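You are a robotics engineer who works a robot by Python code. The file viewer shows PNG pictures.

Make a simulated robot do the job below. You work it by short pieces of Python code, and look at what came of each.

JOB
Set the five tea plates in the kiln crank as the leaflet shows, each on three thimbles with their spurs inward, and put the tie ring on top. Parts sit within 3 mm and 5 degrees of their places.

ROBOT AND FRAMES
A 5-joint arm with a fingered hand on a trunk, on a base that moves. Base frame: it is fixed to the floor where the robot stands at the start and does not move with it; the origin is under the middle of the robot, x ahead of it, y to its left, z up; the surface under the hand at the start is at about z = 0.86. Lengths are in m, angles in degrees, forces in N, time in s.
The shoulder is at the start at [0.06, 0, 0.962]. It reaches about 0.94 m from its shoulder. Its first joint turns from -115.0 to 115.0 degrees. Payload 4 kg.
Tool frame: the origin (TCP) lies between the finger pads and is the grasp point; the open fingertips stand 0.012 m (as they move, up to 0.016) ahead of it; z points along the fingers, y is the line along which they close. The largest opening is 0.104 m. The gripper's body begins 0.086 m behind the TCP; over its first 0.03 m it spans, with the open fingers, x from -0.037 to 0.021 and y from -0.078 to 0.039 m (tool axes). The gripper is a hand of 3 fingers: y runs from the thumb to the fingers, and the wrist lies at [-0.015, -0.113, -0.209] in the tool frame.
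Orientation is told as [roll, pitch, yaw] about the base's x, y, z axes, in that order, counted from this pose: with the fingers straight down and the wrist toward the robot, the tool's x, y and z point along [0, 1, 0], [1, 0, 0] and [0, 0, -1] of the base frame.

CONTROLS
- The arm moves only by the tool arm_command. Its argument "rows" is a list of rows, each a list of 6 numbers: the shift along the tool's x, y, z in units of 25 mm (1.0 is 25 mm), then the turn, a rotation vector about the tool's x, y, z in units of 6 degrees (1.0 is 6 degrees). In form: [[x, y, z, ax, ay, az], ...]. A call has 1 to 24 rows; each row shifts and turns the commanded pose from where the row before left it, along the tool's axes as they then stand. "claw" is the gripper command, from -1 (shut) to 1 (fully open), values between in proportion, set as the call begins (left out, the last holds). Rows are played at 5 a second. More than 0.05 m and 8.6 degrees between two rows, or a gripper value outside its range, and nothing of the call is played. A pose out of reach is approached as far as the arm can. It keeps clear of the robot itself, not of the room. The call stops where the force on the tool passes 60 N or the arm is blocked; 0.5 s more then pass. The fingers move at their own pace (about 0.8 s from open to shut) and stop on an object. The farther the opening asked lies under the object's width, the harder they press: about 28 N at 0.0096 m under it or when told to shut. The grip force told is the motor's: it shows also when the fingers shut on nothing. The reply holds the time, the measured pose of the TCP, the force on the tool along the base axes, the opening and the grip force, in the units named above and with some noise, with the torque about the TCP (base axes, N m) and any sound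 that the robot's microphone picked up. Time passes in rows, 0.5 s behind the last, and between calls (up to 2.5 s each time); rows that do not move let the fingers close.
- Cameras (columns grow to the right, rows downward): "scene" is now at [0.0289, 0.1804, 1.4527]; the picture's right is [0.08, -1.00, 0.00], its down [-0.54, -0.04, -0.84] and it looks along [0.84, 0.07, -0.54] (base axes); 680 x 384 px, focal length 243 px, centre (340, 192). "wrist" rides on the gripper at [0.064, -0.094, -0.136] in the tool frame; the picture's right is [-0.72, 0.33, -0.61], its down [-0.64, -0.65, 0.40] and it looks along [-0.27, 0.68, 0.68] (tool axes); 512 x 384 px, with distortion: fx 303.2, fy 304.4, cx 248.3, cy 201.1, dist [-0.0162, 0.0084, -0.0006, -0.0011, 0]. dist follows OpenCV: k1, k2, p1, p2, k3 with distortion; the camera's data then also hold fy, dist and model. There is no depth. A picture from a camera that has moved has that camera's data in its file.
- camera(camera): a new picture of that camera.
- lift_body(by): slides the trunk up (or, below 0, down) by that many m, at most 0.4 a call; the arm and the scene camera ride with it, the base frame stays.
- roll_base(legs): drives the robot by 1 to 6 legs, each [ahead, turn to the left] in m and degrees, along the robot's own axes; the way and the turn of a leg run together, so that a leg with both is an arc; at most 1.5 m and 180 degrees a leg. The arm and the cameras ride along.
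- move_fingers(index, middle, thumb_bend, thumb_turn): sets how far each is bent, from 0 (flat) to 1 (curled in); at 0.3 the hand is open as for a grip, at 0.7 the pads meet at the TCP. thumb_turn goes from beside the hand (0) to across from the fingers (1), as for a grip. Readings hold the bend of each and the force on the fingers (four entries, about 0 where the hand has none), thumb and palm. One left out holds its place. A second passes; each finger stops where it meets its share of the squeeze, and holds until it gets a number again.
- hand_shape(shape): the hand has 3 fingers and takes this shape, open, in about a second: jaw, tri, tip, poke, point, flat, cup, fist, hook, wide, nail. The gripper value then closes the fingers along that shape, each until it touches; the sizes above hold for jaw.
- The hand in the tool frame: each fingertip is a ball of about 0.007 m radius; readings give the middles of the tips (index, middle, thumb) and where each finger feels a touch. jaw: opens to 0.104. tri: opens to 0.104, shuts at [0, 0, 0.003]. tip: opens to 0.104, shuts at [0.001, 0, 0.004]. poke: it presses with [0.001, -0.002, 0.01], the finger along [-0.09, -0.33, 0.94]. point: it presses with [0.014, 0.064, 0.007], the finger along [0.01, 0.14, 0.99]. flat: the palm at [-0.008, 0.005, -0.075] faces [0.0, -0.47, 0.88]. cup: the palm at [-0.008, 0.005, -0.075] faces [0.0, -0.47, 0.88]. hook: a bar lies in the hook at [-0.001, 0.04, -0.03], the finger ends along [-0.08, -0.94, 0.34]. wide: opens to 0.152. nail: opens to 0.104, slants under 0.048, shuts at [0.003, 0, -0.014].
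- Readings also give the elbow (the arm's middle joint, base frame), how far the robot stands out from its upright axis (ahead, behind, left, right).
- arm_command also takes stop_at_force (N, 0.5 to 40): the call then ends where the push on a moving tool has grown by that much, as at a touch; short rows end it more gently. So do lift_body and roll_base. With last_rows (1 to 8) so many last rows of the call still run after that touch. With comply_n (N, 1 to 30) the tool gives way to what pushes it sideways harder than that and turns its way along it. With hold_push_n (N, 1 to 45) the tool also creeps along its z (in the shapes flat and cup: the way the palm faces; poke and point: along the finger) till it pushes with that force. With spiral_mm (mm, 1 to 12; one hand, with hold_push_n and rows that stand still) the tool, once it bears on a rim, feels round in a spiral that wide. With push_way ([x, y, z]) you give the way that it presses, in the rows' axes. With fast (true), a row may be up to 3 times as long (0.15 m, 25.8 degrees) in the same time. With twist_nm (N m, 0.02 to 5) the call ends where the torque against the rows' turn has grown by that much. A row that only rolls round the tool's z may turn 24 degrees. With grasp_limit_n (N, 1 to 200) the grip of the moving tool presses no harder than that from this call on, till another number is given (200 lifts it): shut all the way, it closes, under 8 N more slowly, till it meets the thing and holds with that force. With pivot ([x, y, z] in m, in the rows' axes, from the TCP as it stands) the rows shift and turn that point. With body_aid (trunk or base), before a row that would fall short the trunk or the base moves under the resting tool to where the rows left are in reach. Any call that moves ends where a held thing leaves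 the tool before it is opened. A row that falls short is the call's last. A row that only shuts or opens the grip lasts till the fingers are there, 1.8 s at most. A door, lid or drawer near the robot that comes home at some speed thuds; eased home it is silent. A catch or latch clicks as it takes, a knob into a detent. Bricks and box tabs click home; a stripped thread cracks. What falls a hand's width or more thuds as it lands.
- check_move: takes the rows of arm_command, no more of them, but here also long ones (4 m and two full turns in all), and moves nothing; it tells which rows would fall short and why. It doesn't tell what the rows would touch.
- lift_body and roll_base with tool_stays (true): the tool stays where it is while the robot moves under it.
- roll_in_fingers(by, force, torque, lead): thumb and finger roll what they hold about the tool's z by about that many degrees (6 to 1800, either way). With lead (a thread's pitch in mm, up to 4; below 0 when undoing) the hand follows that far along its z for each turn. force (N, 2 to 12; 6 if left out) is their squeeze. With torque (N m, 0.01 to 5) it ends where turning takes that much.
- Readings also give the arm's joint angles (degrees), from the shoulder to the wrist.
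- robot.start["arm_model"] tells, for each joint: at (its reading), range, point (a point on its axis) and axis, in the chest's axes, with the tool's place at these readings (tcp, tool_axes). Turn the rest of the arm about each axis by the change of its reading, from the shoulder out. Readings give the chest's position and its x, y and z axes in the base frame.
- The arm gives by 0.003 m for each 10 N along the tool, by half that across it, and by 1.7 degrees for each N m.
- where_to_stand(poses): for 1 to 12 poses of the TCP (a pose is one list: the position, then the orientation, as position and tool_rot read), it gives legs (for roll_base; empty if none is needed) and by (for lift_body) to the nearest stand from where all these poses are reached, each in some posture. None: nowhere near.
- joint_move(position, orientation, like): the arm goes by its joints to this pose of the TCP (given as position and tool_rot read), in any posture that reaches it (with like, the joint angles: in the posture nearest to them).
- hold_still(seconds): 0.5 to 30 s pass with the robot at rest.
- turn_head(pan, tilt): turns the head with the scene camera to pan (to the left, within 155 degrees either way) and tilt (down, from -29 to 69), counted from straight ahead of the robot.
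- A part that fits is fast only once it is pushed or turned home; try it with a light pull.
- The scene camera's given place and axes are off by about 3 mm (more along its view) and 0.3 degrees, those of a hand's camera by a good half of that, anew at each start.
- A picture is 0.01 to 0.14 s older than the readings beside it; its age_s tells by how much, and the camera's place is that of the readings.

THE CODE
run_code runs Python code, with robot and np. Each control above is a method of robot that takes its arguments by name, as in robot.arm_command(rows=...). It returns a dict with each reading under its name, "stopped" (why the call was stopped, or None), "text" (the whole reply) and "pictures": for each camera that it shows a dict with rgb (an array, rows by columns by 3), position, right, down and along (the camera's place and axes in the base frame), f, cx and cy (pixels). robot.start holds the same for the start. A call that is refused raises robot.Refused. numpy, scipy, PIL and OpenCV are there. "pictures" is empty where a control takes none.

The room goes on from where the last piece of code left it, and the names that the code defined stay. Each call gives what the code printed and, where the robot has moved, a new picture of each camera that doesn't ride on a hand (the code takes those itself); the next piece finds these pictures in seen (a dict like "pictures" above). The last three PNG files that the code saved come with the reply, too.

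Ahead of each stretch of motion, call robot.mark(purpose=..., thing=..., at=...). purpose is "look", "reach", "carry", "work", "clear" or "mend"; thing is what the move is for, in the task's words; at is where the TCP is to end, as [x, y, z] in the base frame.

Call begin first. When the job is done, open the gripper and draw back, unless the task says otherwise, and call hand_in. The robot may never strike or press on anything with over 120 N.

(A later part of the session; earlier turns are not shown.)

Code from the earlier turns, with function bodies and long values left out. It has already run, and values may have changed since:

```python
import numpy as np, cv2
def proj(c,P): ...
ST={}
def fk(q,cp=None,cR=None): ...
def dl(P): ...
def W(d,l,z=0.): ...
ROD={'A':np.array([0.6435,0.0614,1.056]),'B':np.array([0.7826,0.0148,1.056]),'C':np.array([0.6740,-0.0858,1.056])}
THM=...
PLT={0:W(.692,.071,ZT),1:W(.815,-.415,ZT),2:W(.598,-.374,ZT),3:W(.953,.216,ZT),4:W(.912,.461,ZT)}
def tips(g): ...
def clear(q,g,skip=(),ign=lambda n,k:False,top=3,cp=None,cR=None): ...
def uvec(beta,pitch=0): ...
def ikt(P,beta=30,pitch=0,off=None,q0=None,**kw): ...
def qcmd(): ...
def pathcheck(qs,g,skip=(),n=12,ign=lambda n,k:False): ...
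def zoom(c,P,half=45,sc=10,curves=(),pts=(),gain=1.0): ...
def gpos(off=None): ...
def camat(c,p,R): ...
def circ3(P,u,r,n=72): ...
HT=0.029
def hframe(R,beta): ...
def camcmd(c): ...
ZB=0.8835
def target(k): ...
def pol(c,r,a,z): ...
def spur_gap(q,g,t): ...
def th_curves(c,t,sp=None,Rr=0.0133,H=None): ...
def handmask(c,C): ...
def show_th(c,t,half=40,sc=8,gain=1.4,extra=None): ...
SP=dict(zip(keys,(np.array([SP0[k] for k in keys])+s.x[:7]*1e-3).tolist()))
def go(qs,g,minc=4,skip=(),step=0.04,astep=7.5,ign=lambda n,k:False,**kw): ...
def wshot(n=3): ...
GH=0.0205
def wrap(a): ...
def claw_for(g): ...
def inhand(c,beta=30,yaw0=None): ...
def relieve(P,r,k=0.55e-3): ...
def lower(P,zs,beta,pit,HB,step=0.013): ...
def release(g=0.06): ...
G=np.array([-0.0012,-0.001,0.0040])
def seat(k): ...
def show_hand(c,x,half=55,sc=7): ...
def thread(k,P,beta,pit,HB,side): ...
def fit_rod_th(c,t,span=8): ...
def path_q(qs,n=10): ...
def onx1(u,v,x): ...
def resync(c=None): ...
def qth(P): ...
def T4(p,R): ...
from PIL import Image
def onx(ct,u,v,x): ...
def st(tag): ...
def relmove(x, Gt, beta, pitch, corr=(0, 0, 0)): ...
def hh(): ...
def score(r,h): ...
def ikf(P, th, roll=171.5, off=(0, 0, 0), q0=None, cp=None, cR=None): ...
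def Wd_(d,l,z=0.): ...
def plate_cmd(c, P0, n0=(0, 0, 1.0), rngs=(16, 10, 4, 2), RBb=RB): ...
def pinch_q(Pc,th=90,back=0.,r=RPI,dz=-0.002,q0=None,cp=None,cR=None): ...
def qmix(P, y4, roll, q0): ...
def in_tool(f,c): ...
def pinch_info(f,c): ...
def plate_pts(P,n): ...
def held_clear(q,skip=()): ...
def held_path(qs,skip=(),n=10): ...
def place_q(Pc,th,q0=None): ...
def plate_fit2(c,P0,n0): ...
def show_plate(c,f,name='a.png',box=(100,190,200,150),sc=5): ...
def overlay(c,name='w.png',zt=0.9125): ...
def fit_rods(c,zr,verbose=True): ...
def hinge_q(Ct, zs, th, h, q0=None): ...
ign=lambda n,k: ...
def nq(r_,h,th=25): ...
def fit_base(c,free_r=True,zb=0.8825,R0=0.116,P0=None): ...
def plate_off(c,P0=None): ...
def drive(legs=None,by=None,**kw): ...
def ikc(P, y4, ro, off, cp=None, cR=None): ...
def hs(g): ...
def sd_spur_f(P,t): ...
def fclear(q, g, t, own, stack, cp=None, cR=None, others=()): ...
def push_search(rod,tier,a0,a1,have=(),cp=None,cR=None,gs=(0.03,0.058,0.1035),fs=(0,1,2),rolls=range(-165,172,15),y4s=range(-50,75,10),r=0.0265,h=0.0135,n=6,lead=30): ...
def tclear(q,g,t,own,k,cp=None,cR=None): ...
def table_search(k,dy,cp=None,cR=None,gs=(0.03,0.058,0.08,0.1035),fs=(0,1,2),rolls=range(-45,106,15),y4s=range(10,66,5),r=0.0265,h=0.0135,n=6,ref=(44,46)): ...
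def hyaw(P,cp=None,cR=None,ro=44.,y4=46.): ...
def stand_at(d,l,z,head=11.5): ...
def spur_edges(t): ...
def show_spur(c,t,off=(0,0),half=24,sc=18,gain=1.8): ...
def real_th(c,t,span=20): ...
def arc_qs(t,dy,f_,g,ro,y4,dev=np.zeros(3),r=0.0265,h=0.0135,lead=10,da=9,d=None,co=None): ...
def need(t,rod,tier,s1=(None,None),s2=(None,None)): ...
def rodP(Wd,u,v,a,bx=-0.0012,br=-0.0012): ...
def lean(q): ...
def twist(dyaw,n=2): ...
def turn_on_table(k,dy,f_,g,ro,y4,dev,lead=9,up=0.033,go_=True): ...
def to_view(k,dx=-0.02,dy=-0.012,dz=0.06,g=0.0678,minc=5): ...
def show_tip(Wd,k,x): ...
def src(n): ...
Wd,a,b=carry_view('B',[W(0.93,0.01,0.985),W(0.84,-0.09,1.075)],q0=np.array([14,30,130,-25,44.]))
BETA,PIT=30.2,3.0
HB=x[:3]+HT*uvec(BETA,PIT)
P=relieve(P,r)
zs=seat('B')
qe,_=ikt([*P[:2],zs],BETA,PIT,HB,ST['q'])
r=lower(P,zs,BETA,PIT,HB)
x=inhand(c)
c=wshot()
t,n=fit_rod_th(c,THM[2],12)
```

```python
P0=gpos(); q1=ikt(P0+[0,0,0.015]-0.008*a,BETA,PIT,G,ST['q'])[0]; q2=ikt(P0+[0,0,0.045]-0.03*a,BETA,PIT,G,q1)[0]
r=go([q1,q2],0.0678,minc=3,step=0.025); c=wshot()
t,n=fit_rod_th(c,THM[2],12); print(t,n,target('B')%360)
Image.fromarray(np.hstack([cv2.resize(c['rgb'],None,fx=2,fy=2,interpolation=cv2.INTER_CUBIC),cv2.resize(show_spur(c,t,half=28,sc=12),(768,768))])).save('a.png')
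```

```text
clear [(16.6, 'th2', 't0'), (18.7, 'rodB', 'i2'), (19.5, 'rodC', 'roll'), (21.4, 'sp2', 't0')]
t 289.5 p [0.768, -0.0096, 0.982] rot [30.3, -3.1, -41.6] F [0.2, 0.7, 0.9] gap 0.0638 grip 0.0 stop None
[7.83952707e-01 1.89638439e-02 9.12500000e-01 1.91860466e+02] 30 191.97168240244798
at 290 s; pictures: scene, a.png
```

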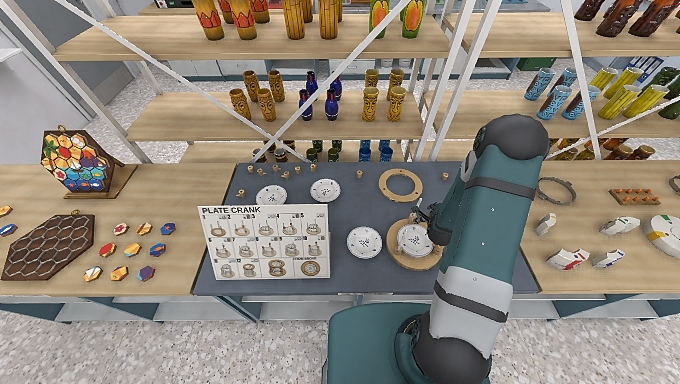

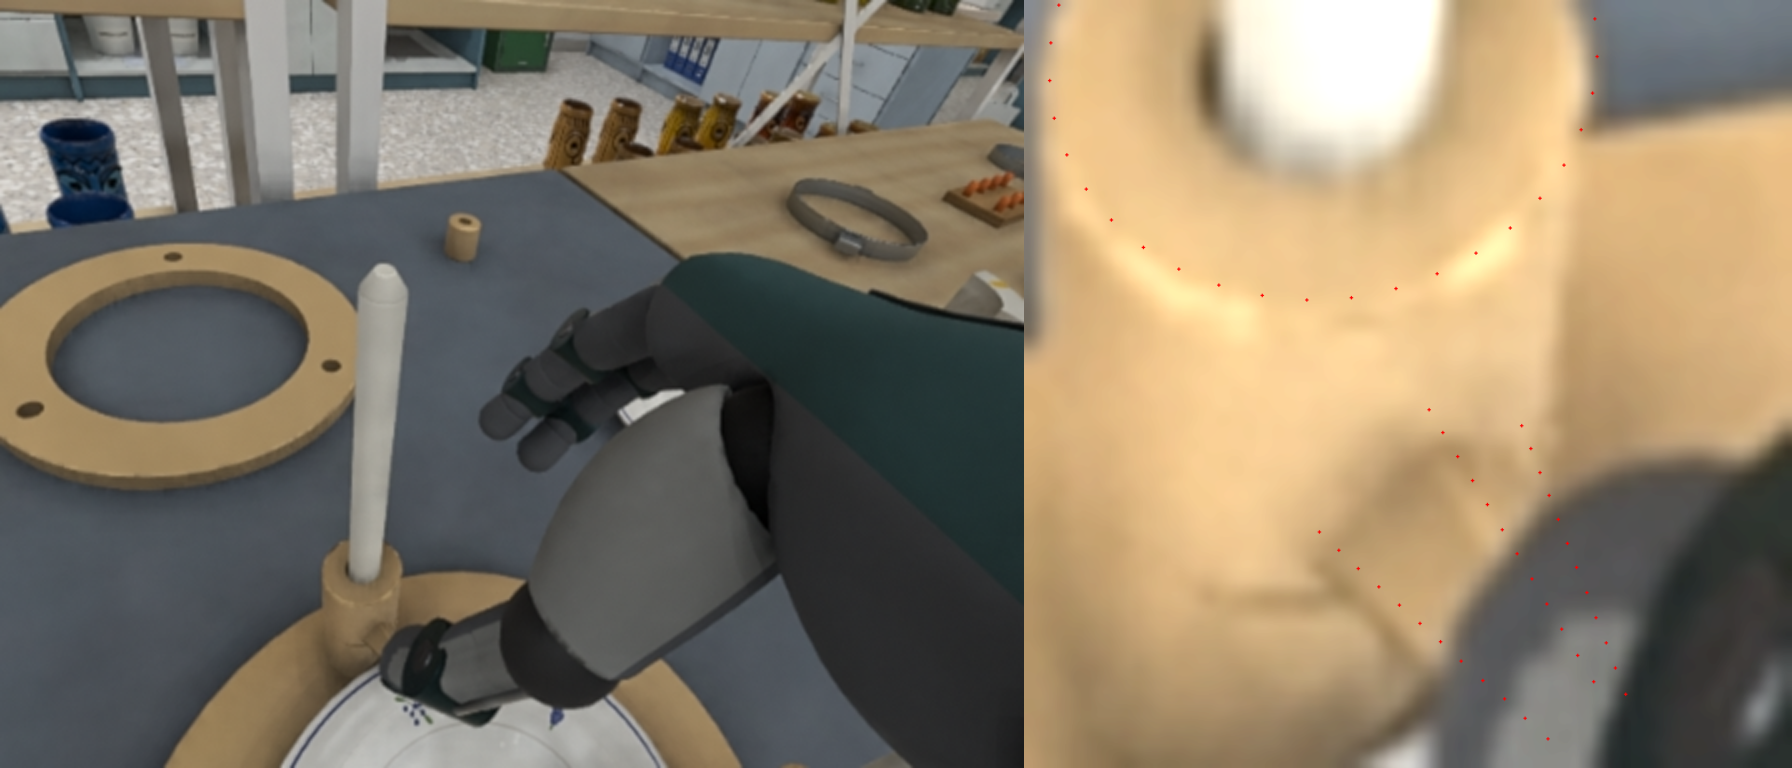

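```python
def vis(q,g,t):
    p,R=fk(q); cc=camat(c,p,R); cc['tool']=(p,R); cc['gap']=g
    C=np.vstack(spur_edges(t)); uv=proj(cc,C); ok=handmask(cc,C)&(uv[:,0]>3)&(uv[:,0]<508)&(uv[:,1]>3)&(uv[:,1]<380)
    return round(ok.mean(),2),uv.mean(0).round()
Pn=gpos(); 
for g in (0.0678,0.03):
  for da,db,dz in [(-0.01,0,0.03),(-0.02,0,0.05),(-0.02,0,0.1),(-0.03,0,0.03),(-0.03,0.01,0.06),(0,0.02,0.05),(0,0.03,0.1),(-0.02,0.03,0.05),(0.03,0.0,0.1),(0.06,0.02,0.11)]:
    q,e=ikt(Pn+da*a+db*b+[0,0,dz],BETA,PIT,G,ST['q']); print(g,da,db,dz,round(e,1),vis(q,g,THM[2]),clear(q,g)[0])
near=(ST['cp'].copy(),ST['cR'].copy()); back=(ST['cp']-0.15*ST['cR'][:,0],ST['cR'].copy())
dy=need(THM[3],'A',2,near,back); print(dy); o=table_search(3,dy)
```

```text
0.0678 -0.01 0 0.03 0.0 (np.float64(1.0), array([183., 333.])) (30.7, 'rodC', 'palm')
0.0678 -0.02 0 0.05 0.0 (np.float64(1.0), array([170., 340.])) (38.2, 'rodC', 'palm')
0.0678 -0.02 0 0.1 0.0 (np.float64(1.0), array([170., 362.])) (51.7, 'rodB', 't0')
0.0678 -0.03 0 0.03 0.0 (np.float64(1.0), array([158., 326.])) (17.0, 'rodC', 'palm')
0.0678 -0.03 0.01 0.06 0.0 (np.float64(1.0), array([153., 355.])) (44.7, 'rodC', 'palm')
0.0678 0 0.02 0.05 0.0 (np.float64(0.75), array([183., 375.])) (20.4, 'rodB', 't0')
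0.0678 0 0.03 0.1 0.0 (np.float64(0.0), array([176., 406.])) (24.1, 'rodB', 't0')
0.0678 -0.02 0.03 0.05 0.0 (np.float64(0.36), array([153., 382.])) (34.1, 'rodB', 't0')
0.0678 0.03 0.0 0.1 0.0 (np.float64(0.39), array([220., 382.])) (31.7, 'rodB', 't0')
0.0678 0.06 0.02 0.11 0.0 (np.float64(0.0), array([239., 426.])) (35.2, 'rodB', 't0')
0.03 -0.01 0 0.03 0.0 (np.float64(1.0), array([183., 333.])) (30.7, 'rodC', 'palm')
0.03 -0.02 0 0.05 0.0 (np.float64(1.0), array([170., 340.])) (38.2, 'rodC', 'palm')
0.03 -0.02 0 0.1 0.0 (np.float64(1.0), array([170., 362.])) (44.8, 'rodB', 't0')
0.03 -0.03 0 0.03 0.0 (np.float64(1.0), array([158., 326.])) (17.0, 'rodC', 'palm')
0.03 -0.03 0.01 0.06 0.0 (np.float64(1.0), array([153., 355.])) (44.7, 'rodC', 'palm')
0.03 0 0.02 0.05 0.0 (np.float64(0.75), array([183., 375.])) (16.2, 'rodB', 't0')
0.03 0 0.03 0.1 0.0 (np.float64(0.0), array([176., 406.])) (25.8, 'rodB', 't0')
0.03 -0.02 0.03 0.05 0.0 (np.float64(0.36), array([153., 382.])) (36.2, 'rodB', 't0')
0.03 0.03 0.0 0.1 0.0 (np.float64(0.39), array([220., 382.])) (19.7, 'rodB', 't0')
0.03 0.06 0.02 0.11 0.0 (np.float64(0.0), array([239., 426.])) (33.2, 'rodB', 't0')
-47.48376572963994
3 -47.48376572963994 56 found
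   (9.3, 0.058, 'm', 15, 40, ('spur', 'm1'))
   (9.4, 0.058, 'm', 15, 35, ('spur', 'm1'))
   (9.6, 0.08, 'm', 0, 35, ('own', 'i1'))
   (9.7, 0.08, 'm', 0, 30, ('own', 'i0'))
   (7.8, 0.08, 'm', 15, 40, ('spur', 'm1'))
   (7.9, 0.08, 'm', 15, 35, ('spur', 'm1'))
at 290 s; pictures: none, as the robot has not moved
```

```python
q1=ikt(Pn-0.008*a+[0,0,0.04],BETA,PIT,G,ST['q'])[0]; print(vis(q1,0.058,THM[2]))
r=go([q1],0.0678,minc=3,step=0.03,claw=claw_for(0.0579)); c=wshot(4)
t,n=fit_rod_th(c,THM[2],12); print(t,n,target('B')%360)
Image.fromarray(np.hstack([cv2.resize(c['rgb'],None,fx=2,fy=2,interpolation=cv2.INTER_CUBIC),cv2.resize(show_spur(c,t,half=24,sc=16,gain=1.4),(768,768))])).save('a.png')
```

```text
(np.float64(1.0), array([185., 339.]))
clear [(23.2, 'rodC', 'palm'), (34.9, 'rodB', 't0'), (41.4, 'th2', 't0'), (44.2, 'sp2', 't0')]
t 290.4 p [0.7623, -0.0162, 1.0207] rot [30.2, -3.2, -42.5] F [-0.2, -0.2, 0.8] gap 0.0555 grip 0.0 stop None
[7.83593313e-01 1.92616168e-02 9.12500000e-01 1.93944909e+02] 27 191.97168240244798
at 290 s; pictures: scene, a.png
```

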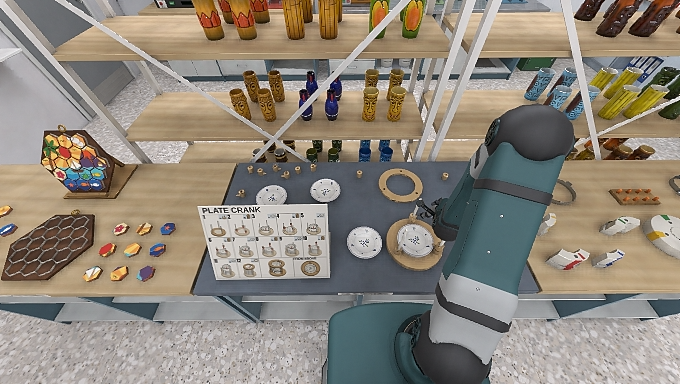

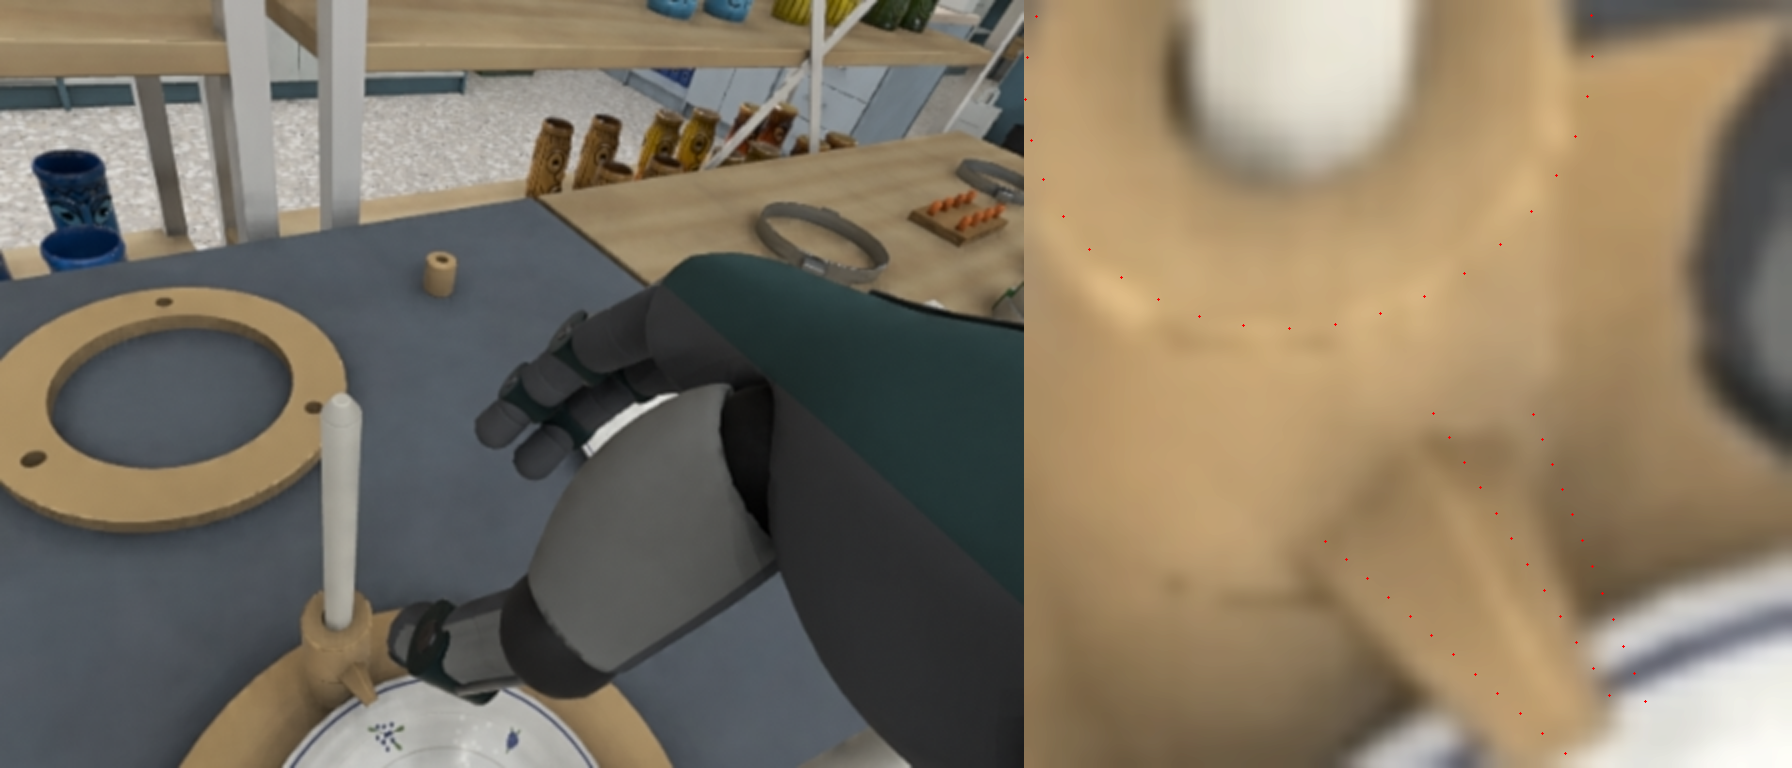

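```python
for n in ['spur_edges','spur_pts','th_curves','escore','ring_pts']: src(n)
def cmp_spur(c,t,yaws,half=26,sc=10,gain=1.4):
    ims=[]
    for y in yaws:
        tt=np.array(t,float); tt[3]=y; cc=camcmd(c); b_,s_=th_curves(cc,tt)
        ims.append(zoom(cc,pol(t,0.012,t[3],t[2]+0.014)[None],half,sc,curves=[x_ for x_ in b_]+[x_ for x_ in s_],gain=gain))
    return np.hstack(ims)
Image.fromarray(cmp_spur(c,t,[186,190,194],half=32,sc=9)).save('a.png')
```

```text
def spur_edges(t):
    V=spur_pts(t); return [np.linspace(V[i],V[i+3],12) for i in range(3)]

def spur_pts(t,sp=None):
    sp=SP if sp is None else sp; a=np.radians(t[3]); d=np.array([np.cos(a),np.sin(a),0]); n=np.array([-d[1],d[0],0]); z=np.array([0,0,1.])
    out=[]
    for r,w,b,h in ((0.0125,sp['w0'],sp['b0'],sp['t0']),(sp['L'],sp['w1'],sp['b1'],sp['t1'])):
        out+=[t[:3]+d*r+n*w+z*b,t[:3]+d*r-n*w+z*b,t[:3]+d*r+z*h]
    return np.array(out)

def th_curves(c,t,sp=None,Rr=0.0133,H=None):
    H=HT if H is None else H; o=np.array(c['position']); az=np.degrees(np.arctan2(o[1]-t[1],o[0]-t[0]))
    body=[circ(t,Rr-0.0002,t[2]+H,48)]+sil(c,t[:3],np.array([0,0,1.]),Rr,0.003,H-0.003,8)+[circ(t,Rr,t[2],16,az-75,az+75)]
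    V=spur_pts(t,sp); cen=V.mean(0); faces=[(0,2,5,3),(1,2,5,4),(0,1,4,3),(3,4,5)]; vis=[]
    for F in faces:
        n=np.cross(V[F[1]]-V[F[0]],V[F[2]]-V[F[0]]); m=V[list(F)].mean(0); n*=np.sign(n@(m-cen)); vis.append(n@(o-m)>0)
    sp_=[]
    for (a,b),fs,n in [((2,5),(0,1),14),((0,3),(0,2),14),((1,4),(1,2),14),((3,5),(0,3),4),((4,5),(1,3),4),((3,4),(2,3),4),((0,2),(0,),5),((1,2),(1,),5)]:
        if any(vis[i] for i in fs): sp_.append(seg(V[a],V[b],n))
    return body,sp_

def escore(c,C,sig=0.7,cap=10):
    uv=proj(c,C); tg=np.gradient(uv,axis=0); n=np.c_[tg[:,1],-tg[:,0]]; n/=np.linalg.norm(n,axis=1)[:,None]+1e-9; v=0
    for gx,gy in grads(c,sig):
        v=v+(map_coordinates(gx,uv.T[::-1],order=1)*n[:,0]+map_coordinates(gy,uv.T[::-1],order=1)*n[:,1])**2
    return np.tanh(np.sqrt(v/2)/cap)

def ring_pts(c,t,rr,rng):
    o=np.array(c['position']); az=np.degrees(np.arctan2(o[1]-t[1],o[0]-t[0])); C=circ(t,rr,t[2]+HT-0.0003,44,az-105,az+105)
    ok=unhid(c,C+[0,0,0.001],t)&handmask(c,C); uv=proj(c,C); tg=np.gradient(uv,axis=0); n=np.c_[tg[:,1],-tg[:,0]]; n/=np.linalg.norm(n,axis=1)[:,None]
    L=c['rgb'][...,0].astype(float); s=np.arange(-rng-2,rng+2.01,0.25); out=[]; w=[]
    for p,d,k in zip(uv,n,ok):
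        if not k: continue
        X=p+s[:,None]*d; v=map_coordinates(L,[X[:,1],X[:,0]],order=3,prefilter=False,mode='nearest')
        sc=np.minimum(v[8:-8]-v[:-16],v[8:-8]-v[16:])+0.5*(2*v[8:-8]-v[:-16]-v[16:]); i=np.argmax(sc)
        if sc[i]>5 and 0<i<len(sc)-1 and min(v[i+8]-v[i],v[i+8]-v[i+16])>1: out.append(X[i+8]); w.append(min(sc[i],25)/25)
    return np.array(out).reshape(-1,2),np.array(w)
at 290 s; pictures: a.png
```

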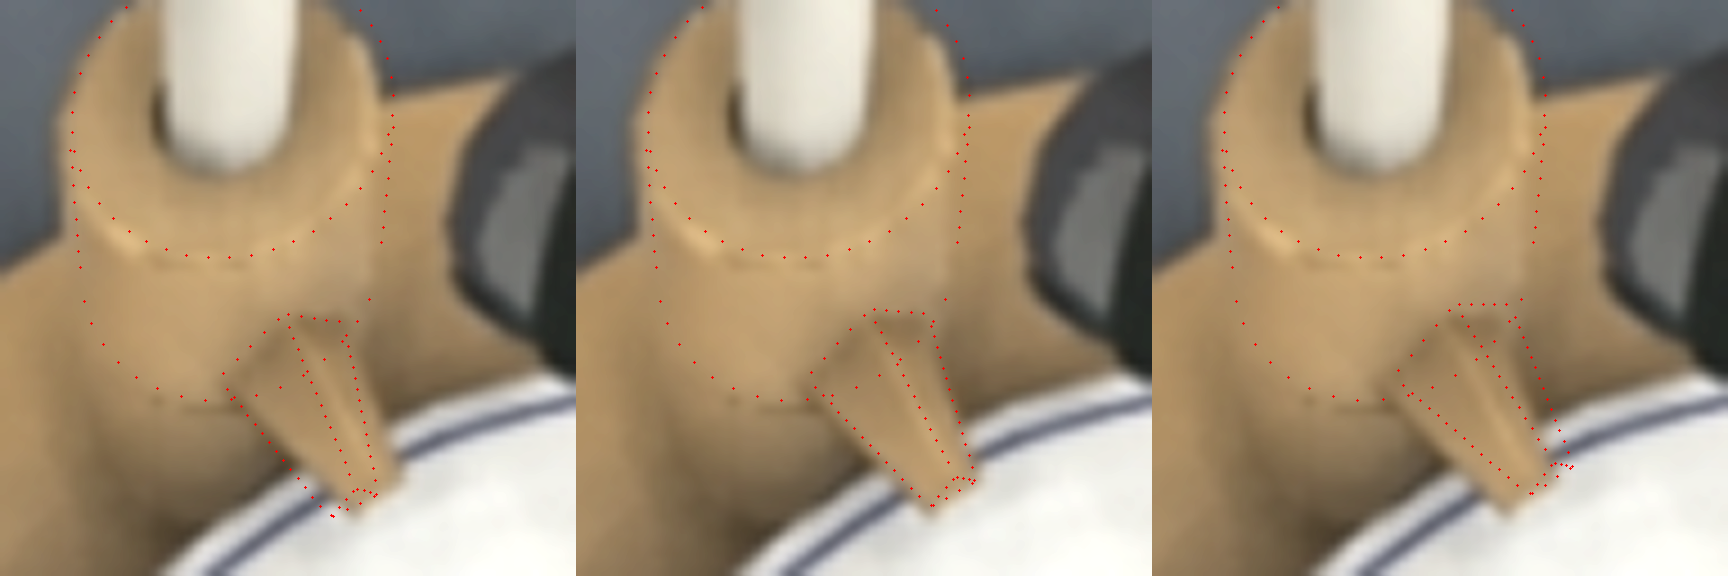

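```python
THM[2][3]=192.5
def pre_turn(k,dy,f_,g,ro,y4,ups=(0.04,0.05,0.06,0.075)):
    t=THM[k]; off=tips(g)[f_]; sg=np.sign(dy); out=[]
    for up in ups:
        for da in (0,0.015,0.03):
            q0=ikc(pol(t,0.0265,t[3]-sg*32,t[2]+0.0135+up),y4,ro,off)
            if q0 is None: continue
            a_,b_=hframe(fk(q0)[1],0); a_=a_*[1,1,0]; a_/=np.linalg.norm(a_)
            q=ikc(pol(t,0.0265,t[3]-sg*32,t[2]+0.0135+up)-da*a_,y4,ro,off)
            if q is None: continue
            p,R=fk(q); cc=camat(c,p,R); cc['tool']=(p,R); cc['gap']=g
            top=handmask(cc,circ3(t[:3]+[0,0,HT],np.array([0,0,1.]),0.013,24)).mean()
            print(up,da,vis(q,g,t),round(top,2),clear(q,g)[0]); out.append(q)
    return out
qs=pre_turn(3,dy,1,0.0579,15,40)
```

```text
0.04 0 (np.float64(0.92), array([250., 266.])) 0.38 (20.5, 'th3', 'm0')
0.04 0.015 (np.float64(1.0), array([234., 256.])) 0.71 (18.5, 'th3', 'm0')
0.04 0.03 (np.float64(1.0), array([217., 246.])) 1.0 (20.0, 'th3', 'm0')
0.05 0 (np.float64(0.92), array([243., 271.])) 0.38 (29.7, 'th3', 'm0')
0.05 0.015 (np.float64(1.0), array([228., 261.])) 0.67 (28.2, 'th3', 'm0')
0.05 0.03 (np.float64(1.0), array([212., 251.])) 1.0 (29.3, 'th3', 'm0')
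0.06 0 (np.float64(0.92), array([238., 275.])) 0.33 (39.2, 'th3', 'm0')
0.06 0.015 (np.float64(1.0), array([222., 265.])) 0.71 (38.1, 'th3', 'm0')
0.06 0.03 (np.float64(1.0), array([207., 256.])) 1.0 (38.9, 'th3', 'm0')
0.075 0 (np.float64(0.92), array([229., 281.])) 0.33 (53.8, 'th3', 'm0')
0.075 0.015 (np.float64(1.0), array([215., 272.])) 0.71 (52.9, 'th3', 'm0')
0.075 0.03 (np.float64(1.0), array([200., 263.])) 1.0 (53.6, 'th3', 'm0')
at 290 s; pictures: none, as the robot has not moved
```

```python
qv=qs[5]; qc=qcmd(); print(qc.round(1),qv.round(1))
v1=ikc(W(0.80,-0.13,1.085),45,42,G); v2=ikc(W(0.93,-0.05,1.03),43,30,G)
print(pathcheck([qc,v1,v2,qv],0.058))
assert pathcheck([qc,v1,v2,qv],0.058)[0][0]>12
robot.mark(purpose='reach',thing='thimble',at=list(map(float,fk(qv)[0])))
go([v1,v2,qv],0.058,minc=10); c=wshot(4); t,cc=real_th(c,THM[3],20); print(t,c['dev'])
Image.fromarray(np.hstack([cv2.resize(c['rgb'],None,fx=2,fy=2,interpolation=cv2.INTER_CUBIC),cv2.resize(show_th(cc,t,45),(768,768))])).save('a.png')
```

```text
[ 21.7  39.3 136.6 -44.8  41.8] [-4.5 77.3 55.   7.7 15. ]
[(18.3, 'rodB', 't0'), (29.3, 'th3', 'm0'), (39.1, 'rodC', 'palm'), (43.9, 'sp3', 'm0')]
clear [(18.3, 'rodB', 't0'), (29.3, 'th3', 'm0'), (39.1, 'rodC', 'palm'), (43.9, 'sp3', 'm0')]
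t 293.5 p [1.0104, 0.2652, 0.9283] rot [9.5, -2.2, 4.1] F [0.4, 1.2, 0.5] gap 0.0569 grip 0.1 stop None
[1.02127643 0.27183667 0.86       9.60625967] [ 0.90280159 -1.3270513  -1.00690047]
at 293 s; pictures: scene, a.png
```

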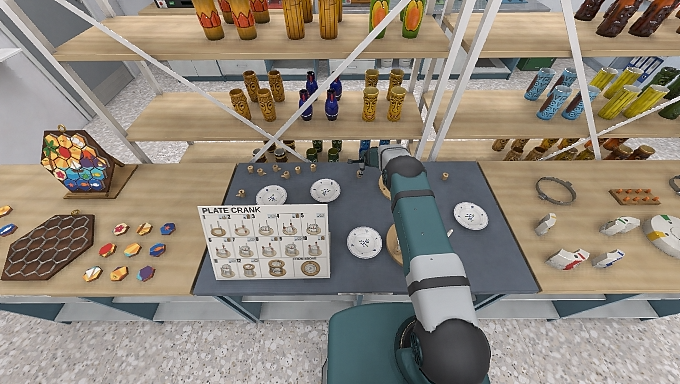

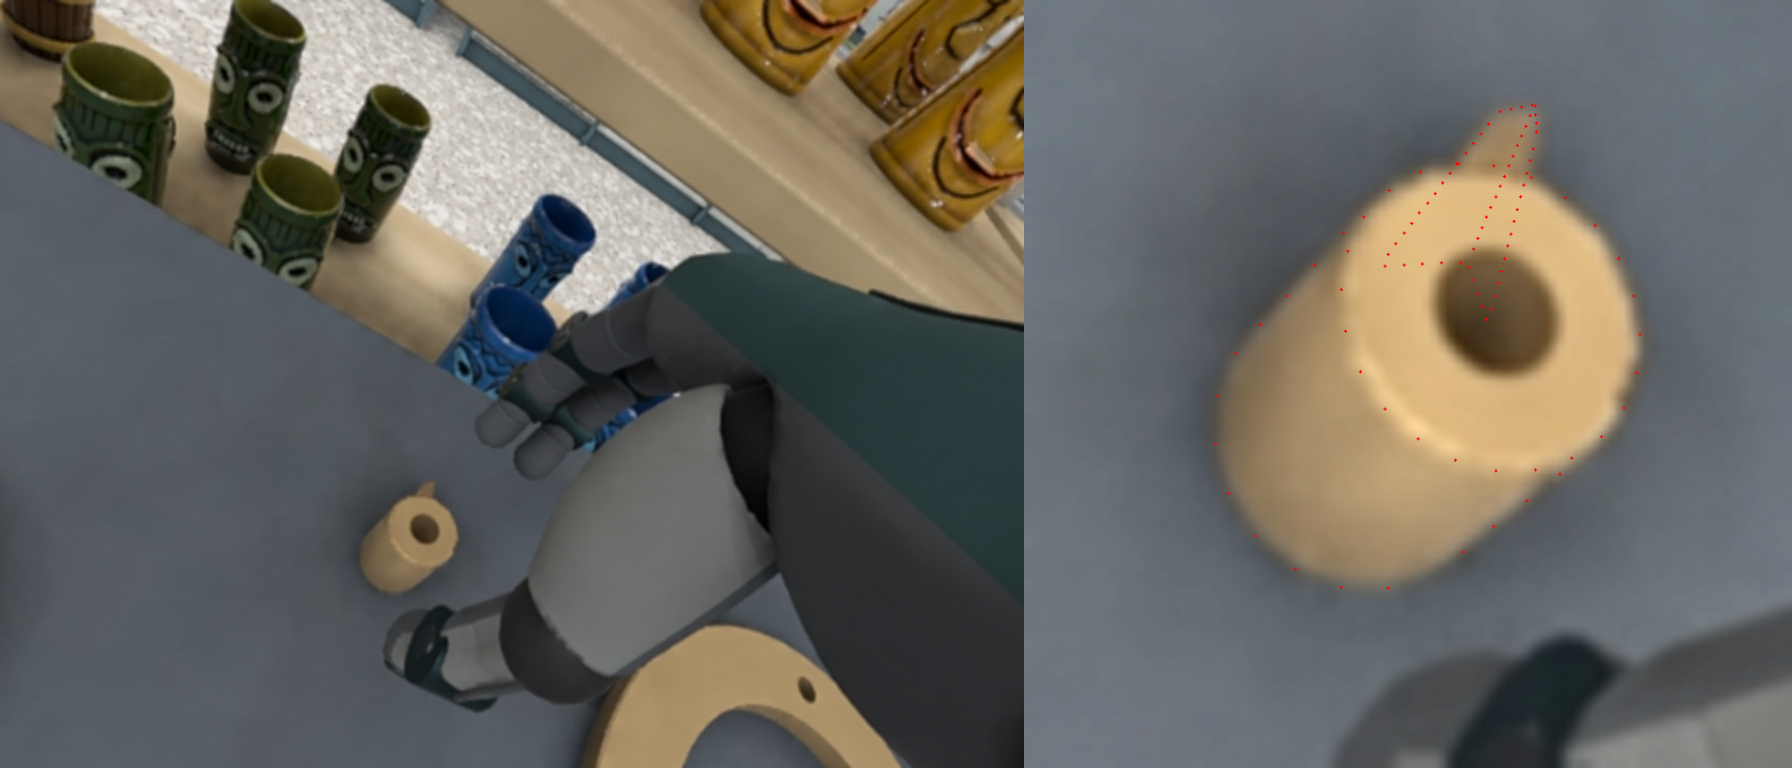

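```python
THM[3]=t; dev3=c['dev']*1e-3
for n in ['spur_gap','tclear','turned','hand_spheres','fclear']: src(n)
print(SP)
dy=need(THM[3],'A',2,near,back); print(dy,hyaw(t[:3]+[0,0,GH]),hyaw(np.r_[ROD['A'][:2],0.933],*back))
qg=ikc(t[:3]+[0,0,GH],46,44,G)
for y in range(-120,61,10):
    tt=t.copy(); tt[3]=y; print(y,[round(float(np.min(spur_gap(qg,g_,tt)))*1e3,1) for g_ in (0.022,0.04,0.0678)])
```

```text
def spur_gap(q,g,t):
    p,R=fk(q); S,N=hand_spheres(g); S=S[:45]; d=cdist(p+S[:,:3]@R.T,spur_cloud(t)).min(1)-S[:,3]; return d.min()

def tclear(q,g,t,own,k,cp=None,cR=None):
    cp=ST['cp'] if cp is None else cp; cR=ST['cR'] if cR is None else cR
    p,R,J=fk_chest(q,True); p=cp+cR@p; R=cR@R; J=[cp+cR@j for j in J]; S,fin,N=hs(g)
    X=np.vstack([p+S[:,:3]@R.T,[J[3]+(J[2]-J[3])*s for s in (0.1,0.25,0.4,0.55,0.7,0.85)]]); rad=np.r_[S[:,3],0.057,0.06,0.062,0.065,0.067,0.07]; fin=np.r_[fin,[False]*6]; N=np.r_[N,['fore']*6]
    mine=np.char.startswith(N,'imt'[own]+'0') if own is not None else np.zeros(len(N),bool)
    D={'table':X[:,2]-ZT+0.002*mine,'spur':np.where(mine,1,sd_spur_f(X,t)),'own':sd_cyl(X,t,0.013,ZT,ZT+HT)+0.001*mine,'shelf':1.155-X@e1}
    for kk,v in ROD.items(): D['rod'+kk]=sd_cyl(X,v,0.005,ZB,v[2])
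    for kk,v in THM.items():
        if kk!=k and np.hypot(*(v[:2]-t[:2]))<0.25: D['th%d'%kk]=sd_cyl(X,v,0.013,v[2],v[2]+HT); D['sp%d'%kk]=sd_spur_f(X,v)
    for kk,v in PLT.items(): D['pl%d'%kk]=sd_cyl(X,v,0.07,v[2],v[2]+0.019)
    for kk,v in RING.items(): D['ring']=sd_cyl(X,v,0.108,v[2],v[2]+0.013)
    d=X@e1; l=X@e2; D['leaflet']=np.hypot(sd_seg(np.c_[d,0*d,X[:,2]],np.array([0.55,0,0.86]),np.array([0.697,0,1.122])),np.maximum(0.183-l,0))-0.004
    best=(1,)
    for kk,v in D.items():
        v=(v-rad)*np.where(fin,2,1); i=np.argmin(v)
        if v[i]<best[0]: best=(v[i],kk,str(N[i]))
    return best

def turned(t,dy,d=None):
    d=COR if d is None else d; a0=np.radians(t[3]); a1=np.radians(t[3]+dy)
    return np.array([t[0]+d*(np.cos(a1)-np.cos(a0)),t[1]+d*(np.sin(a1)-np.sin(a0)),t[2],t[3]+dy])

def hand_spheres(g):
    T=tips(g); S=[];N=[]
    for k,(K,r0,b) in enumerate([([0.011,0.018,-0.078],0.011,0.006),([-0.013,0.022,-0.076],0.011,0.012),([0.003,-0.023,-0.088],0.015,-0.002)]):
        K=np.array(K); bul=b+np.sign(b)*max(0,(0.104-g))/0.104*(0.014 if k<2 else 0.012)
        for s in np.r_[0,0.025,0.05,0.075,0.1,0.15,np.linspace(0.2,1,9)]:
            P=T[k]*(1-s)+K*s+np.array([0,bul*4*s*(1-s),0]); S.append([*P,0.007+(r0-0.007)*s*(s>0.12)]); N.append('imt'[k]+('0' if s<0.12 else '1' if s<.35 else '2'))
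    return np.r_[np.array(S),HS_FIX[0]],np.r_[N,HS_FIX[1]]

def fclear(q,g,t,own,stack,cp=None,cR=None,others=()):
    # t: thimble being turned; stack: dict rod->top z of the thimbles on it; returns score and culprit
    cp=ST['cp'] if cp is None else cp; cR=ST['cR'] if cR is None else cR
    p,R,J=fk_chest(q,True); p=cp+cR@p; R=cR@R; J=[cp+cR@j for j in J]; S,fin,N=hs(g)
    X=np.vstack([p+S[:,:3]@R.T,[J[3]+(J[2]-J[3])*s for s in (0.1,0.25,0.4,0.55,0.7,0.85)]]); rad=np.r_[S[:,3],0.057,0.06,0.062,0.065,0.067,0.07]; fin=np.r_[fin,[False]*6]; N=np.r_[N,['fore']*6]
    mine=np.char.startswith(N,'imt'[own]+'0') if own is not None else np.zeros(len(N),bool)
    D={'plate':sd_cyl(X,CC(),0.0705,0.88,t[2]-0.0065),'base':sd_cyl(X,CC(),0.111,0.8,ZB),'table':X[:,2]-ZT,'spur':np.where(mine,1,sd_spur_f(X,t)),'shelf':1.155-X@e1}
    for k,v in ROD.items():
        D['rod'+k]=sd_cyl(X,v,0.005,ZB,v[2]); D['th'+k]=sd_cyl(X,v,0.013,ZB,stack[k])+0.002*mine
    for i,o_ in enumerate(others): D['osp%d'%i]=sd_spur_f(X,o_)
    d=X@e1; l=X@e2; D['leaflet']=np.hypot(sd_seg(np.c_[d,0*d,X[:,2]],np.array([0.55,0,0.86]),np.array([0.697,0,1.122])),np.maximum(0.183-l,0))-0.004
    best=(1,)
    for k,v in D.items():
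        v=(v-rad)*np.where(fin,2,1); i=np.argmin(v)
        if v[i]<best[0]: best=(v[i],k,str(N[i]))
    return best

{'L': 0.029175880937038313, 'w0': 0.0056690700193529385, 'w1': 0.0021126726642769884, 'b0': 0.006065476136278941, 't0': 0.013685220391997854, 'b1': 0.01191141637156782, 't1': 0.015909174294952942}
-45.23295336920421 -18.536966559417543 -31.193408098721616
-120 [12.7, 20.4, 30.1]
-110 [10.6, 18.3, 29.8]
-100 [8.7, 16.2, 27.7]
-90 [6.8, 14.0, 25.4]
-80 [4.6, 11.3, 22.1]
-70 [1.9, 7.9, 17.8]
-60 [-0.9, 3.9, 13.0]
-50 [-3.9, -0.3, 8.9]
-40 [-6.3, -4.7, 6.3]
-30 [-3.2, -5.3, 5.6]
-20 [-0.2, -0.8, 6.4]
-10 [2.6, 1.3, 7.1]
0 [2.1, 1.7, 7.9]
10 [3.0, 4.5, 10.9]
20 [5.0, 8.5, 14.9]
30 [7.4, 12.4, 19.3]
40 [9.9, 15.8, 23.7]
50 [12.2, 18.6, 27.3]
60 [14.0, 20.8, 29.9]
at 293 s; pictures: none, as the robot has not moved
```

```python
o=push_search('A',2,-3,-48.3,('B','C'),*back)
for k,v in THM.items(): print(k,np.round(dl(v[:3]),3),round(v[3],1))
for k,v in PLT.items(): print('p',k,np.round(dl(v[:3]),3))
for k,v in ROD.items(): print(k,np.round(dl(v),3))
rel=wrap(THM[3][3]-hyaw(THM[3][:3]+[0,0,GH])); print('rel',rel)
for d_,l_,z_ in [(0.294,0.41,1.27),(0.294,0.36,1.27),(0.27,0.38,1.27),(0.25,0.40,1.27),(0.2,0.41,1.27),(0.294,0.33,1.3)]:
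    s=stand_at(d_,l_,z_); h=hyaw(np.r_[ROD['A'][:2],0.933],*s); q=ikc(np.r_[ROD['A'][:2],0.933],46,44,G,*s); q2=ikc(np.r_[ROD['A'][:2],1.1],46,44,G,*s)
    print(d_,l_,z_,round(h+rel-target('A'),1),clear(q,0.022,cp=s[0],cR=s[1],top=4),None if q2 is None else q2.round())
```

```text
A 2 -3 -48.3 96 found
   (np.float64(14.3), 0.058, 't', -105, -40, ('thA', 't1'))
   (np.float64(13.1), 0.058, 'i', -75, -20, ('thA', 'i1'))
   (np.float64(12.8), 0.058, 't', -120, -40, ('thA', 't1'))
   (np.float64(12.4), 0.1035, 'i', -75, -10, ('thA', 'i1'))
   (np.float64(11.9), 0.03, 'i', -75, -20, ('thA', 'i1'))
   (np.float64(11.8), 0.058, 't', -135, -40, ('thA', 't1'))
3 [1.055 0.057 0.86 ] 9.6
5 [ 1.039 -0.361  0.86 ] -22.0
7 [1.096 0.285 0.86 ] -28.2
8 [1.083 0.361 0.86 ] 26.8
9 [1.054 0.413 0.86 ] 111.8
10 [1.096 0.476 0.86 ] -73.2
11 [1.071 0.547 0.86 ] -93.2
12 [1.088 0.599 0.86 ] 186.8
13 [0.937 0.604 0.86 ] 121.8
6 [ 0.771 -0.143  0.884] 193.3
4 [ 0.641 -0.219  0.884] 73.3
1 [ 0.641 -0.069  0.884] -48.5
14 [0.792 0.264 0.86 ] 16.8
0 [ 0.641 -0.219  0.912] 72.0
2 [ 0.77  -0.143  0.912] 192.5
p 0 [0.69  0.055 0.86 ]
p 1 [ 0.814 -0.411  0.86 ]
p 3 [0.96  0.223 0.86 ]
p 4 [0.912 0.461 0.86 ]
p 2 [ 0.684 -0.143  0.886]
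A [ 0.641 -0.069  1.056]
B [ 0.77  -0.143  1.056]
C [ 0.641 -0.219  1.056]
rel 28.14322623360988
0.294 0.41 1.27 -3.1 [(6.4, 'rodA', 't0'), (9.9, 'th1', 'm0'), (19.4, 'pl2', 'm0'), (27.8, 'sp1', 'm0')] [ 57.  29. 116. -11.  44.]
0.294 0.36 1.27 -0.3 [(6.4, 'rodA', 't0'), (9.9, 'th1', 'm0'), (19.2, 'pl2', 'm0'), (27.4, 'sp1', 'm0')] [ 55.  25. 124. -15.  44.]
0.27 0.38 1.27 0.5 [(6.4, 'rodA', 't0'), (9.9, 'th1', 'm0'), (19.2, 'pl2', 'm0'), (27.3, 'sp1', 'm0')] [ 54.  28. 118. -12.  44.]
0.25 0.4 1.27 0.9 [(6.4, 'rodA', 't0'), (9.9, 'th1', 'm0'), (19.2, 'pl2', 'm0'), (27.3, 'sp1', 'm0')] [ 53.  31. 112.  -9.  44.]
0.2 0.41 1.27 4.0 [(6.4, 'rodA', 't0'), (9.9, 'th1', 'm0'), (19.0, 'pl2', 'm0'), (26.8, 'sp1', 'm0')] [ 50.  36. 103.  -5.  44.]
0.294 0.33 1.3 1.6 [(6.4, 'rodA', 't0'), (9.9, 'th1', 'm0'), (19.1, 'pl2', 'm0'), (27.2, 'sp1', 'm0')] [ 53.  27. 128. -21.  44.]
at 293 s; pictures: none, as the robot has not moved
```

```python
def pick_ok(k,s):
    t=THM[k]; out=[]
    for dz in (GH,0.07):
        q=ikc(t[:3]+[0,0,dz],46,44,G,*s)
        if q is None: return None
        out.append(clear(q,0.0678,cp=s[0],cR=s[1],ign=lambda n,kk:kk in('table','th%d'%k,'sp%d'%k))[0])
    return min(out)
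def rod_ok(rod,tier,s):
    out=[]
    for z in (ZB+HT*(tier-1)+GH,1.02,1.10):
        q=ikc(np.r_[ROD[rod][:2],z],46,44,G,*s)
        if q is None: return None
        out.append(clear(q,0.0678,cp=s[0],cR=s[1],ign=lambda n,kk:kk.startswith(('th','sp')) or kk=='pl2')[0])
    return min(out)
for d_,l_,z_ in [(0.294,0.36,1.27),(0.294,0.41,1.27),(0.294,0.46,1.27),(0.294,0.41,1.24),(0.275,0.41,1.25)]:
    s=stand_at(d_,l_,z_); print('STAND',d_,l_,z_)
    for k in (7,8,9,10,11,12,13,14): print('  t',k,pick_ok(k,s),[None if pick_ok(k,s) is None else round(need(THM[k],r_,4,s,s)) for r_ in 'ABC'])
    for r_ in 'ABC': print('  ',r_,[rod_ok(r_,ti,s) for ti in (2,3,4,5)])
```

```text
STAND 0.294 0.36 1.27
  t 7 (-0.9, 'leaflet', 'fore') [27, -98, 154]
  t 8 (7.5, 'th9', 't0') [-23, -148, 105]
  t 9 (-8.2, 'th8', 'm1') [-104, 131, 23]
  t 10 (-6.1, 'leaflet', 'fore') [85, -40, -147]
  t 11 (3.8, 'leaflet', 'fore') [111, -14, -122]
  t 12 None [None, None, None]
  t 13 (-13.5, 'leaflet', 'fore') [-98, 137, 30]
  t 14 (-31.7, 'leaflet', 'wrist') [-25, -150, 102]
   A [(19.0, 'rodA', 'palm'), (19.0, 'rodA', 'palm'), (21.5, 'rodA', 'i2'), (26.5, 'rodA', 't2')]
   B [(-11.0, 'rodA', 'roll'), (2.2, 'rodA', 'roll'), (21.5, 'rodB', 'i2'), (26.5, 'rodB', 't2')]
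   C [(19.0, 'rodC', 'palm'), (19.0, 'rodC', 'palm'), (21.5, 'rodC', 'i2'), (26.5, 'rodC', 't2')]
STAND 0.294 0.41 1.27
  t 7 (-10.7, 'leaflet', 'fore') [26, -99, 153]
  t 8 (5.4, 'th9', 't0') [-24, -149, 103]
  t 9 (-9.3, 'th8', 'm1') [-105, 130, 22]
  t 10 (1.6, 'leaflet', 'fore') [85, -41, -149]
  t 11 (10.4, 'th10', 'm2') [110, -15, -124]
  t 12 (-17.5, 'leaflet', 'fore') [-167, 68, -40]
  t 13 (-14.4, 'leaflet', 'fore') [-99, 136, 28]
  t 14 (-32.8, 'leaflet', 'wrist') [-28, -153, 99]
   A [(19.0, 'rodA', 'palm'), (19.0, 'rodA', 'palm'), (21.5, 'rodA', 'i2'), (26.5, 'rodA', 't2')]
   B [(-7.9, 'rodA', 'roll'), (3.2, 'rodA', 'roll'), (21.5, 'rodB', 'i2'), (26.5, 'rodB', 't2')]
   C [(19.0, 'rodC', 'palm'), (19.0, 'rodC', 'palm'), (21.5, 'rodC', 'i2'), (26.5, 'rodC', 't2')]
STAND 0.294 0.46 1.27
  t 7 (-31.4, 'leaflet', 'fore') [25, -100, 151]
  t 8 (3.6, 'th9', 't0') [-25, -150, 101]
  t 9 (-10.8, 'th8', 'm1') [-106, 128, 19]
  t 10 (4.4, 'leaflet', 'fore') [83, -42, -151]
  t 11 (8.0, 'th10', 'm1') [109, -17, -126]
  t 12 (-1.2, 'leaflet', 'fore') [-168, 67, -42]
  t 13 (-15.3, 'leaflet', 'fore') [-101, 134, 25]
  t 14 (-34.9, 'leaflet', 'wrist') [-31, -156, 95]
   A [(19.0, 'rodA', 'palm'), (19.0, 'rodA', 'palm'), (21.5, 'rodA', 'i2'), (26.5, 'rodA', 't2')]
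   B [(-7.9, 'rodA', 'roll'), (5.5, 'rodA', 'roll'), (21.5, 'rodB', 'i2'), (26.5, 'rodB', 't2')]
   C [(19.0, 'rodC', 'palm'), (19.0, 'rodC', 'palm'), (21.5, 'rodC', 'i2'), (26.5, 'rodC', 't2')]
STAND 0.294 0.41 1.24
  t 7 (-7.4, 'leaflet', 'fore') [26, -99, 153]
  t 8 (5.5, 'th9', 't0') [-24, -149, 103]
  t 9 (-9.3, 'th8', 'm1') [-105, 130, 22]
  t 10 (2.8, 'leaflet', 'fore') [85, -41, -149]
  t 11 (10.1, 'leaflet', 'fore') [110, -15, -124]
  t 12 (-12.0, 'leaflet', 'fore') [-167, 68, -40]
  t 13 (-17.2, 'leaflet', 'fore') [-99, 136, 28]
  t 14 (-32.8, 'leaflet', 'wrist') [-28, -153, 99]
   A [(19.0, 'rodA', 'palm'), (19.0, 'rodA', 'palm'), (21.5, 'rodA', 'i2'), (26.5, 'rodA', 't2')]
   B [(-7.9, 'rodA', 'roll'), (3.2, 'rodA', 'roll'), (21.5, 'rodB', 'i2'), (26.5, 'rodB', 't2')]
   C [(19.0, 'rodC', 'palm'), (19.0, 'rodC', 'palm'), (21.5, 'rodC', 'i2'), (26.5, 'rodC', 't2')]
STAND 0.275 0.41 1.25
  t 7 (-57.4, 'leaflet', 'fore') [25, -100, 152]
  t 8 (-9.8, 'leaflet', 'fore') [-25, -150, 102]
  t 9 (-9.3, 'th8', 'm1') [-107, 129, 20]
  t 10 (-30.0, 'leaflet', 'fore') [83, -42, -150]
  t 11 (-9.3, 'leaflet', 'fore') [108, -17, -125]
  t 12 None [None, None, None]
  t 13 (-21.9, 'leaflet', 'fore') [-101, 134, 26]
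  t 14 (-32.6, 'leaflet', 'wrist') [-29, -154, 98]
   A [(19.0, 'rodA', 'palm'), (19.0, 'rodA', 'palm'), (21.5, 'rodA', 'i2'), (26.5, 'rodA', 't2')]
   B [(-7.6, 'rodA', 'roll'), (2.6, 'rodA', 'roll'), (21.5, 'rodB', 'i2'), (26.5, 'rodB', 't2')]
   C [(19.0, 'rodC', 'palm'), (19.0, 'rodC', 'palm'), (21.5, 'rodC', 'i2'), (26.5, 'rodC', 't2')]
at 293 s; pictures: none, as the robot has not moved
```

```python
def allpics():
    out={}
    for n,v in list(globals().items()):
        if isinstance(v,dict) and 'rgb' in v: out[n]=v
        elif isinstance(v,(list,tuple)) and len(v)<50:
            for i,x_ in enumerate(v):
                if isinstance(x_,dict) and 'rgb' in x_: out['%s[%d]'%(n,i)]=x_
        elif isinstance(v,dict) and len(v)<50:
            for i,x_ in v.items():
                if isinstance(x_,dict) and 'rgb' in x_: out['%s[%s]'%(n,i)]=x_
    return out
AP=allpics()
for n,v in AP.items():
    try:
        P_=np.array([THM[14][:3]+[0,0,0.015]]); uv=proj(v,P_)[0]; dep=(P_[0]-v['position'])@np.array(v['along'])
        print(n,v['rgb'].shape,np.round(dl(np.array(v['position'])),3),uv.round(),round(dep,2))
    except Exception as e: print(n,e)
```

```text
seen[scene] (384, 680, 3) [0.247 0.148 1.764] [312. 220.] 1.04
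S0 (384, 680, 3) [0.065 0.171 1.453] [291. 219.] 0.91
W0 (384, 512, 3) [0.403 0.224 1.155] [270. 165.] 0.48
W1 (384, 512, 3) [ 0.441 -0.049  1.266] [-183.  -48.] 0.32
S1 (384, 680, 3) [0.065 0.17  1.453] [291. 219.] 0.91
W2 (384, 512, 3) [ 0.373 -0.253  1.266] [-3.70871866e+09 -9.20159795e+08] 0.01
S2 (384, 680, 3) [0.065 0.171 1.453] [291. 219.] 0.91
S3 (384, 680, 3) [0.046 0.182 1.765] [323. 158.] 1.15
cs (384, 680, 3) [0.097 0.149 1.664] [313. 178.] 1.05
S4 (384, 680, 3) [-0.007  0.236  1.754] [541. 216.] 0.91
S5 (384, 680, 3) [0.046 0.135 1.786] [215. 266.] 1.02
S6 (384, 680, 3) [0.248 0.148 1.664] [310. 207.] 0.96
W3 (384, 512, 3) [ 0.648 -0.197  1.505] [-3162.   516.] 0.19
CT (384, 512, 3) [ 0.044 -0.106 -0.135] [-76.  78.] 0.86
Wa (384, 512, 3) [ 0.921 -0.384  1.103] [ 711. -513.] -0.27
Wb (384, 512, 3) [ 0.923 -0.384  1.033] [ 583. -290.] -0.32
Wc (384, 512, 3) [ 0.923 -0.385  1.073] [ 640. -392.] -0.29
c (384, 512, 3) [0.948 0.109 1.069] [18485908. -9970272.] -0.01
pp[0] (384, 512, 3) [ 0.923 -0.385  1.073] [ 640. -392.] -0.29
pp[1] (384, 512, 3) [ 0.923 -0.385  1.073] [ 640. -392.] -0.29
pp[2] (384, 512, 3) [ 0.923 -0.385  1.073] [ 640. -392.] -0.29
pp[3] (384, 512, 3) [ 0.923 -0.385  1.073] [ 640. -392.] -0.29
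ct (384, 512, 3) [ 0.044 -0.106 -0.135] [-76.  78.] 0.86
Wd (384, 512, 3) [ 0.672 -0.095  1.259] [-1342.  1345.] 0.15
tipd[0] (384, 512, 3) [ 0.671 -0.105  1.265] [-1626.  1538.] 0.15
c_ (384, 512, 3) [0.594 0.113 1.048] [51. -2.] 0.22
We (384, 512, 3) [ 0.704 -0.081  1.235] [-1446.  1386.] 0.14
Wf (384, 512, 3) [ 0.568 -0.012  1.176] [-271.  279.] 0.24
Wg (384, 512, 3) [ 0.579 -0.141  1.054] [-4.36695682e+09  1.05765892e+09] 0.01
Wh (384, 512, 3) [ 0.568 -0.012  1.056] [-638.  156.] 0.15
Wi (384, 512, 3) [ 0.725 -0.099  1.047] [-6.06219461e+15 -3.44682690e+14] 0.0
Wj (384, 512, 3) [ 0.555 -0.152  1.107] [-947092.  326581.] 0.04
Wk (384, 512, 3) [0.739 0.09  1.075] [-245.  426.] 0.13
Wl (384, 512, 3) [0.971 0.214 1.019] [ 18914. -22107.] -0.04
Wm (384, 512, 3) [0.763 0.116 1.035] [-313.  467.] 0.1
Wn (384, 512, 3) [0.996 0.165 1.076] [ 25139399. -62701426.] -0.01
cc (384, 512, 3) [0.949 0.108 1.068] [ 21436269. -11512492.] -0.01
tipC[0] (384, 512, 3) [ 0.548 -0.158  1.257] [-4900.  2699.] 0.13
tipA[0] (384, 512, 3) [ 0.536 -0.036  1.26 ] [-222.  357.] 0.29
ct2 (384, 512, 3) [ 0.044 -0.106 -0.135] [-76.  78.] 0.86
Wp (384, 512, 3) [0.589 0.105 1.136] [30. 92.] 0.29
Sx (384, 680, 3) [0.097 0.149 1.664] [313. 178.] 1.05
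Wq (384, 512, 3) [0.591 0.128 1.008] [ 85. -31.] 0.2
Wr (384, 512, 3) [0.589 0.127 1.006] [ 83. -18.] 0.21
Ws (384, 512, 3) [0.589 0.127 1.015] [79. -6.] 0.21
L_[0] (384, 512, 3) [ 0.648 -0.197  1.505] [-3162.   516.] 0.19
L_[1] (384, 512, 3) [ 0.921 -0.384  1.103] [ 711. -513.] -0.27
L_[2] (384, 512, 3) [ 0.923 -0.385  1.073] [ 640. -392.] -0.29
L_[3] (384, 512, 3) [0.602 0.126 1.021] [64.  1.] 0.21
L_[4] (384, 512, 3) [0.601 0.126 1.009] [ 66. -16.] 0.2
L_[5] (384, 512, 3) [0.601 0.127 1.024] [64.  7.] 0.21
cw (384, 512, 3) [0.587 0.102 1.014] [ 46. -42.] 0.2
Wt (384, 512, 3) [0.558 0.105 1.009] [ 80. -77.] 0.21
Wu (384, 512, 3) [0.557 0.106 1.009] [ 81. -75.] 0.21
ct0 (384, 512, 3) [ 0.044 -0.106 -0.135] [-76.  78.] 0.86
Wv (384, 512, 3) [0.559 0.105 1.01 ] [ 76. -77.] 0.21
LOG[0] (384, 512, 3) [0.55  0.109 1.021] [ 92. -54.] 0.23
Wv2 (384, 512, 3) [0.55  0.109 1.009] [ 95. -71.] 0.22
Wx (384, 512, 3) [0.594 0.113 1.048] [51. -2.] 0.22
cr (384, 512, 3) [ 0.487 -0.164  0.999] [51430. 30567.] -0.07
Wy (384, 512, 3) [ 0.328 -0.231  0.996] [614. 631.] 0.33
Wz (384, 512, 3) [ 0.713 -0.207  1.087] [449. 559.] 0.31
Wz2 (384, 512, 3) [ 0.64  -0.192  1.134] [387. 540.] 0.35
cg (384, 512, 3) [0.44  0.12  1.033] [84. 50.] 0.33
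at 293 s; pictures: none, as the robot has not moved
```

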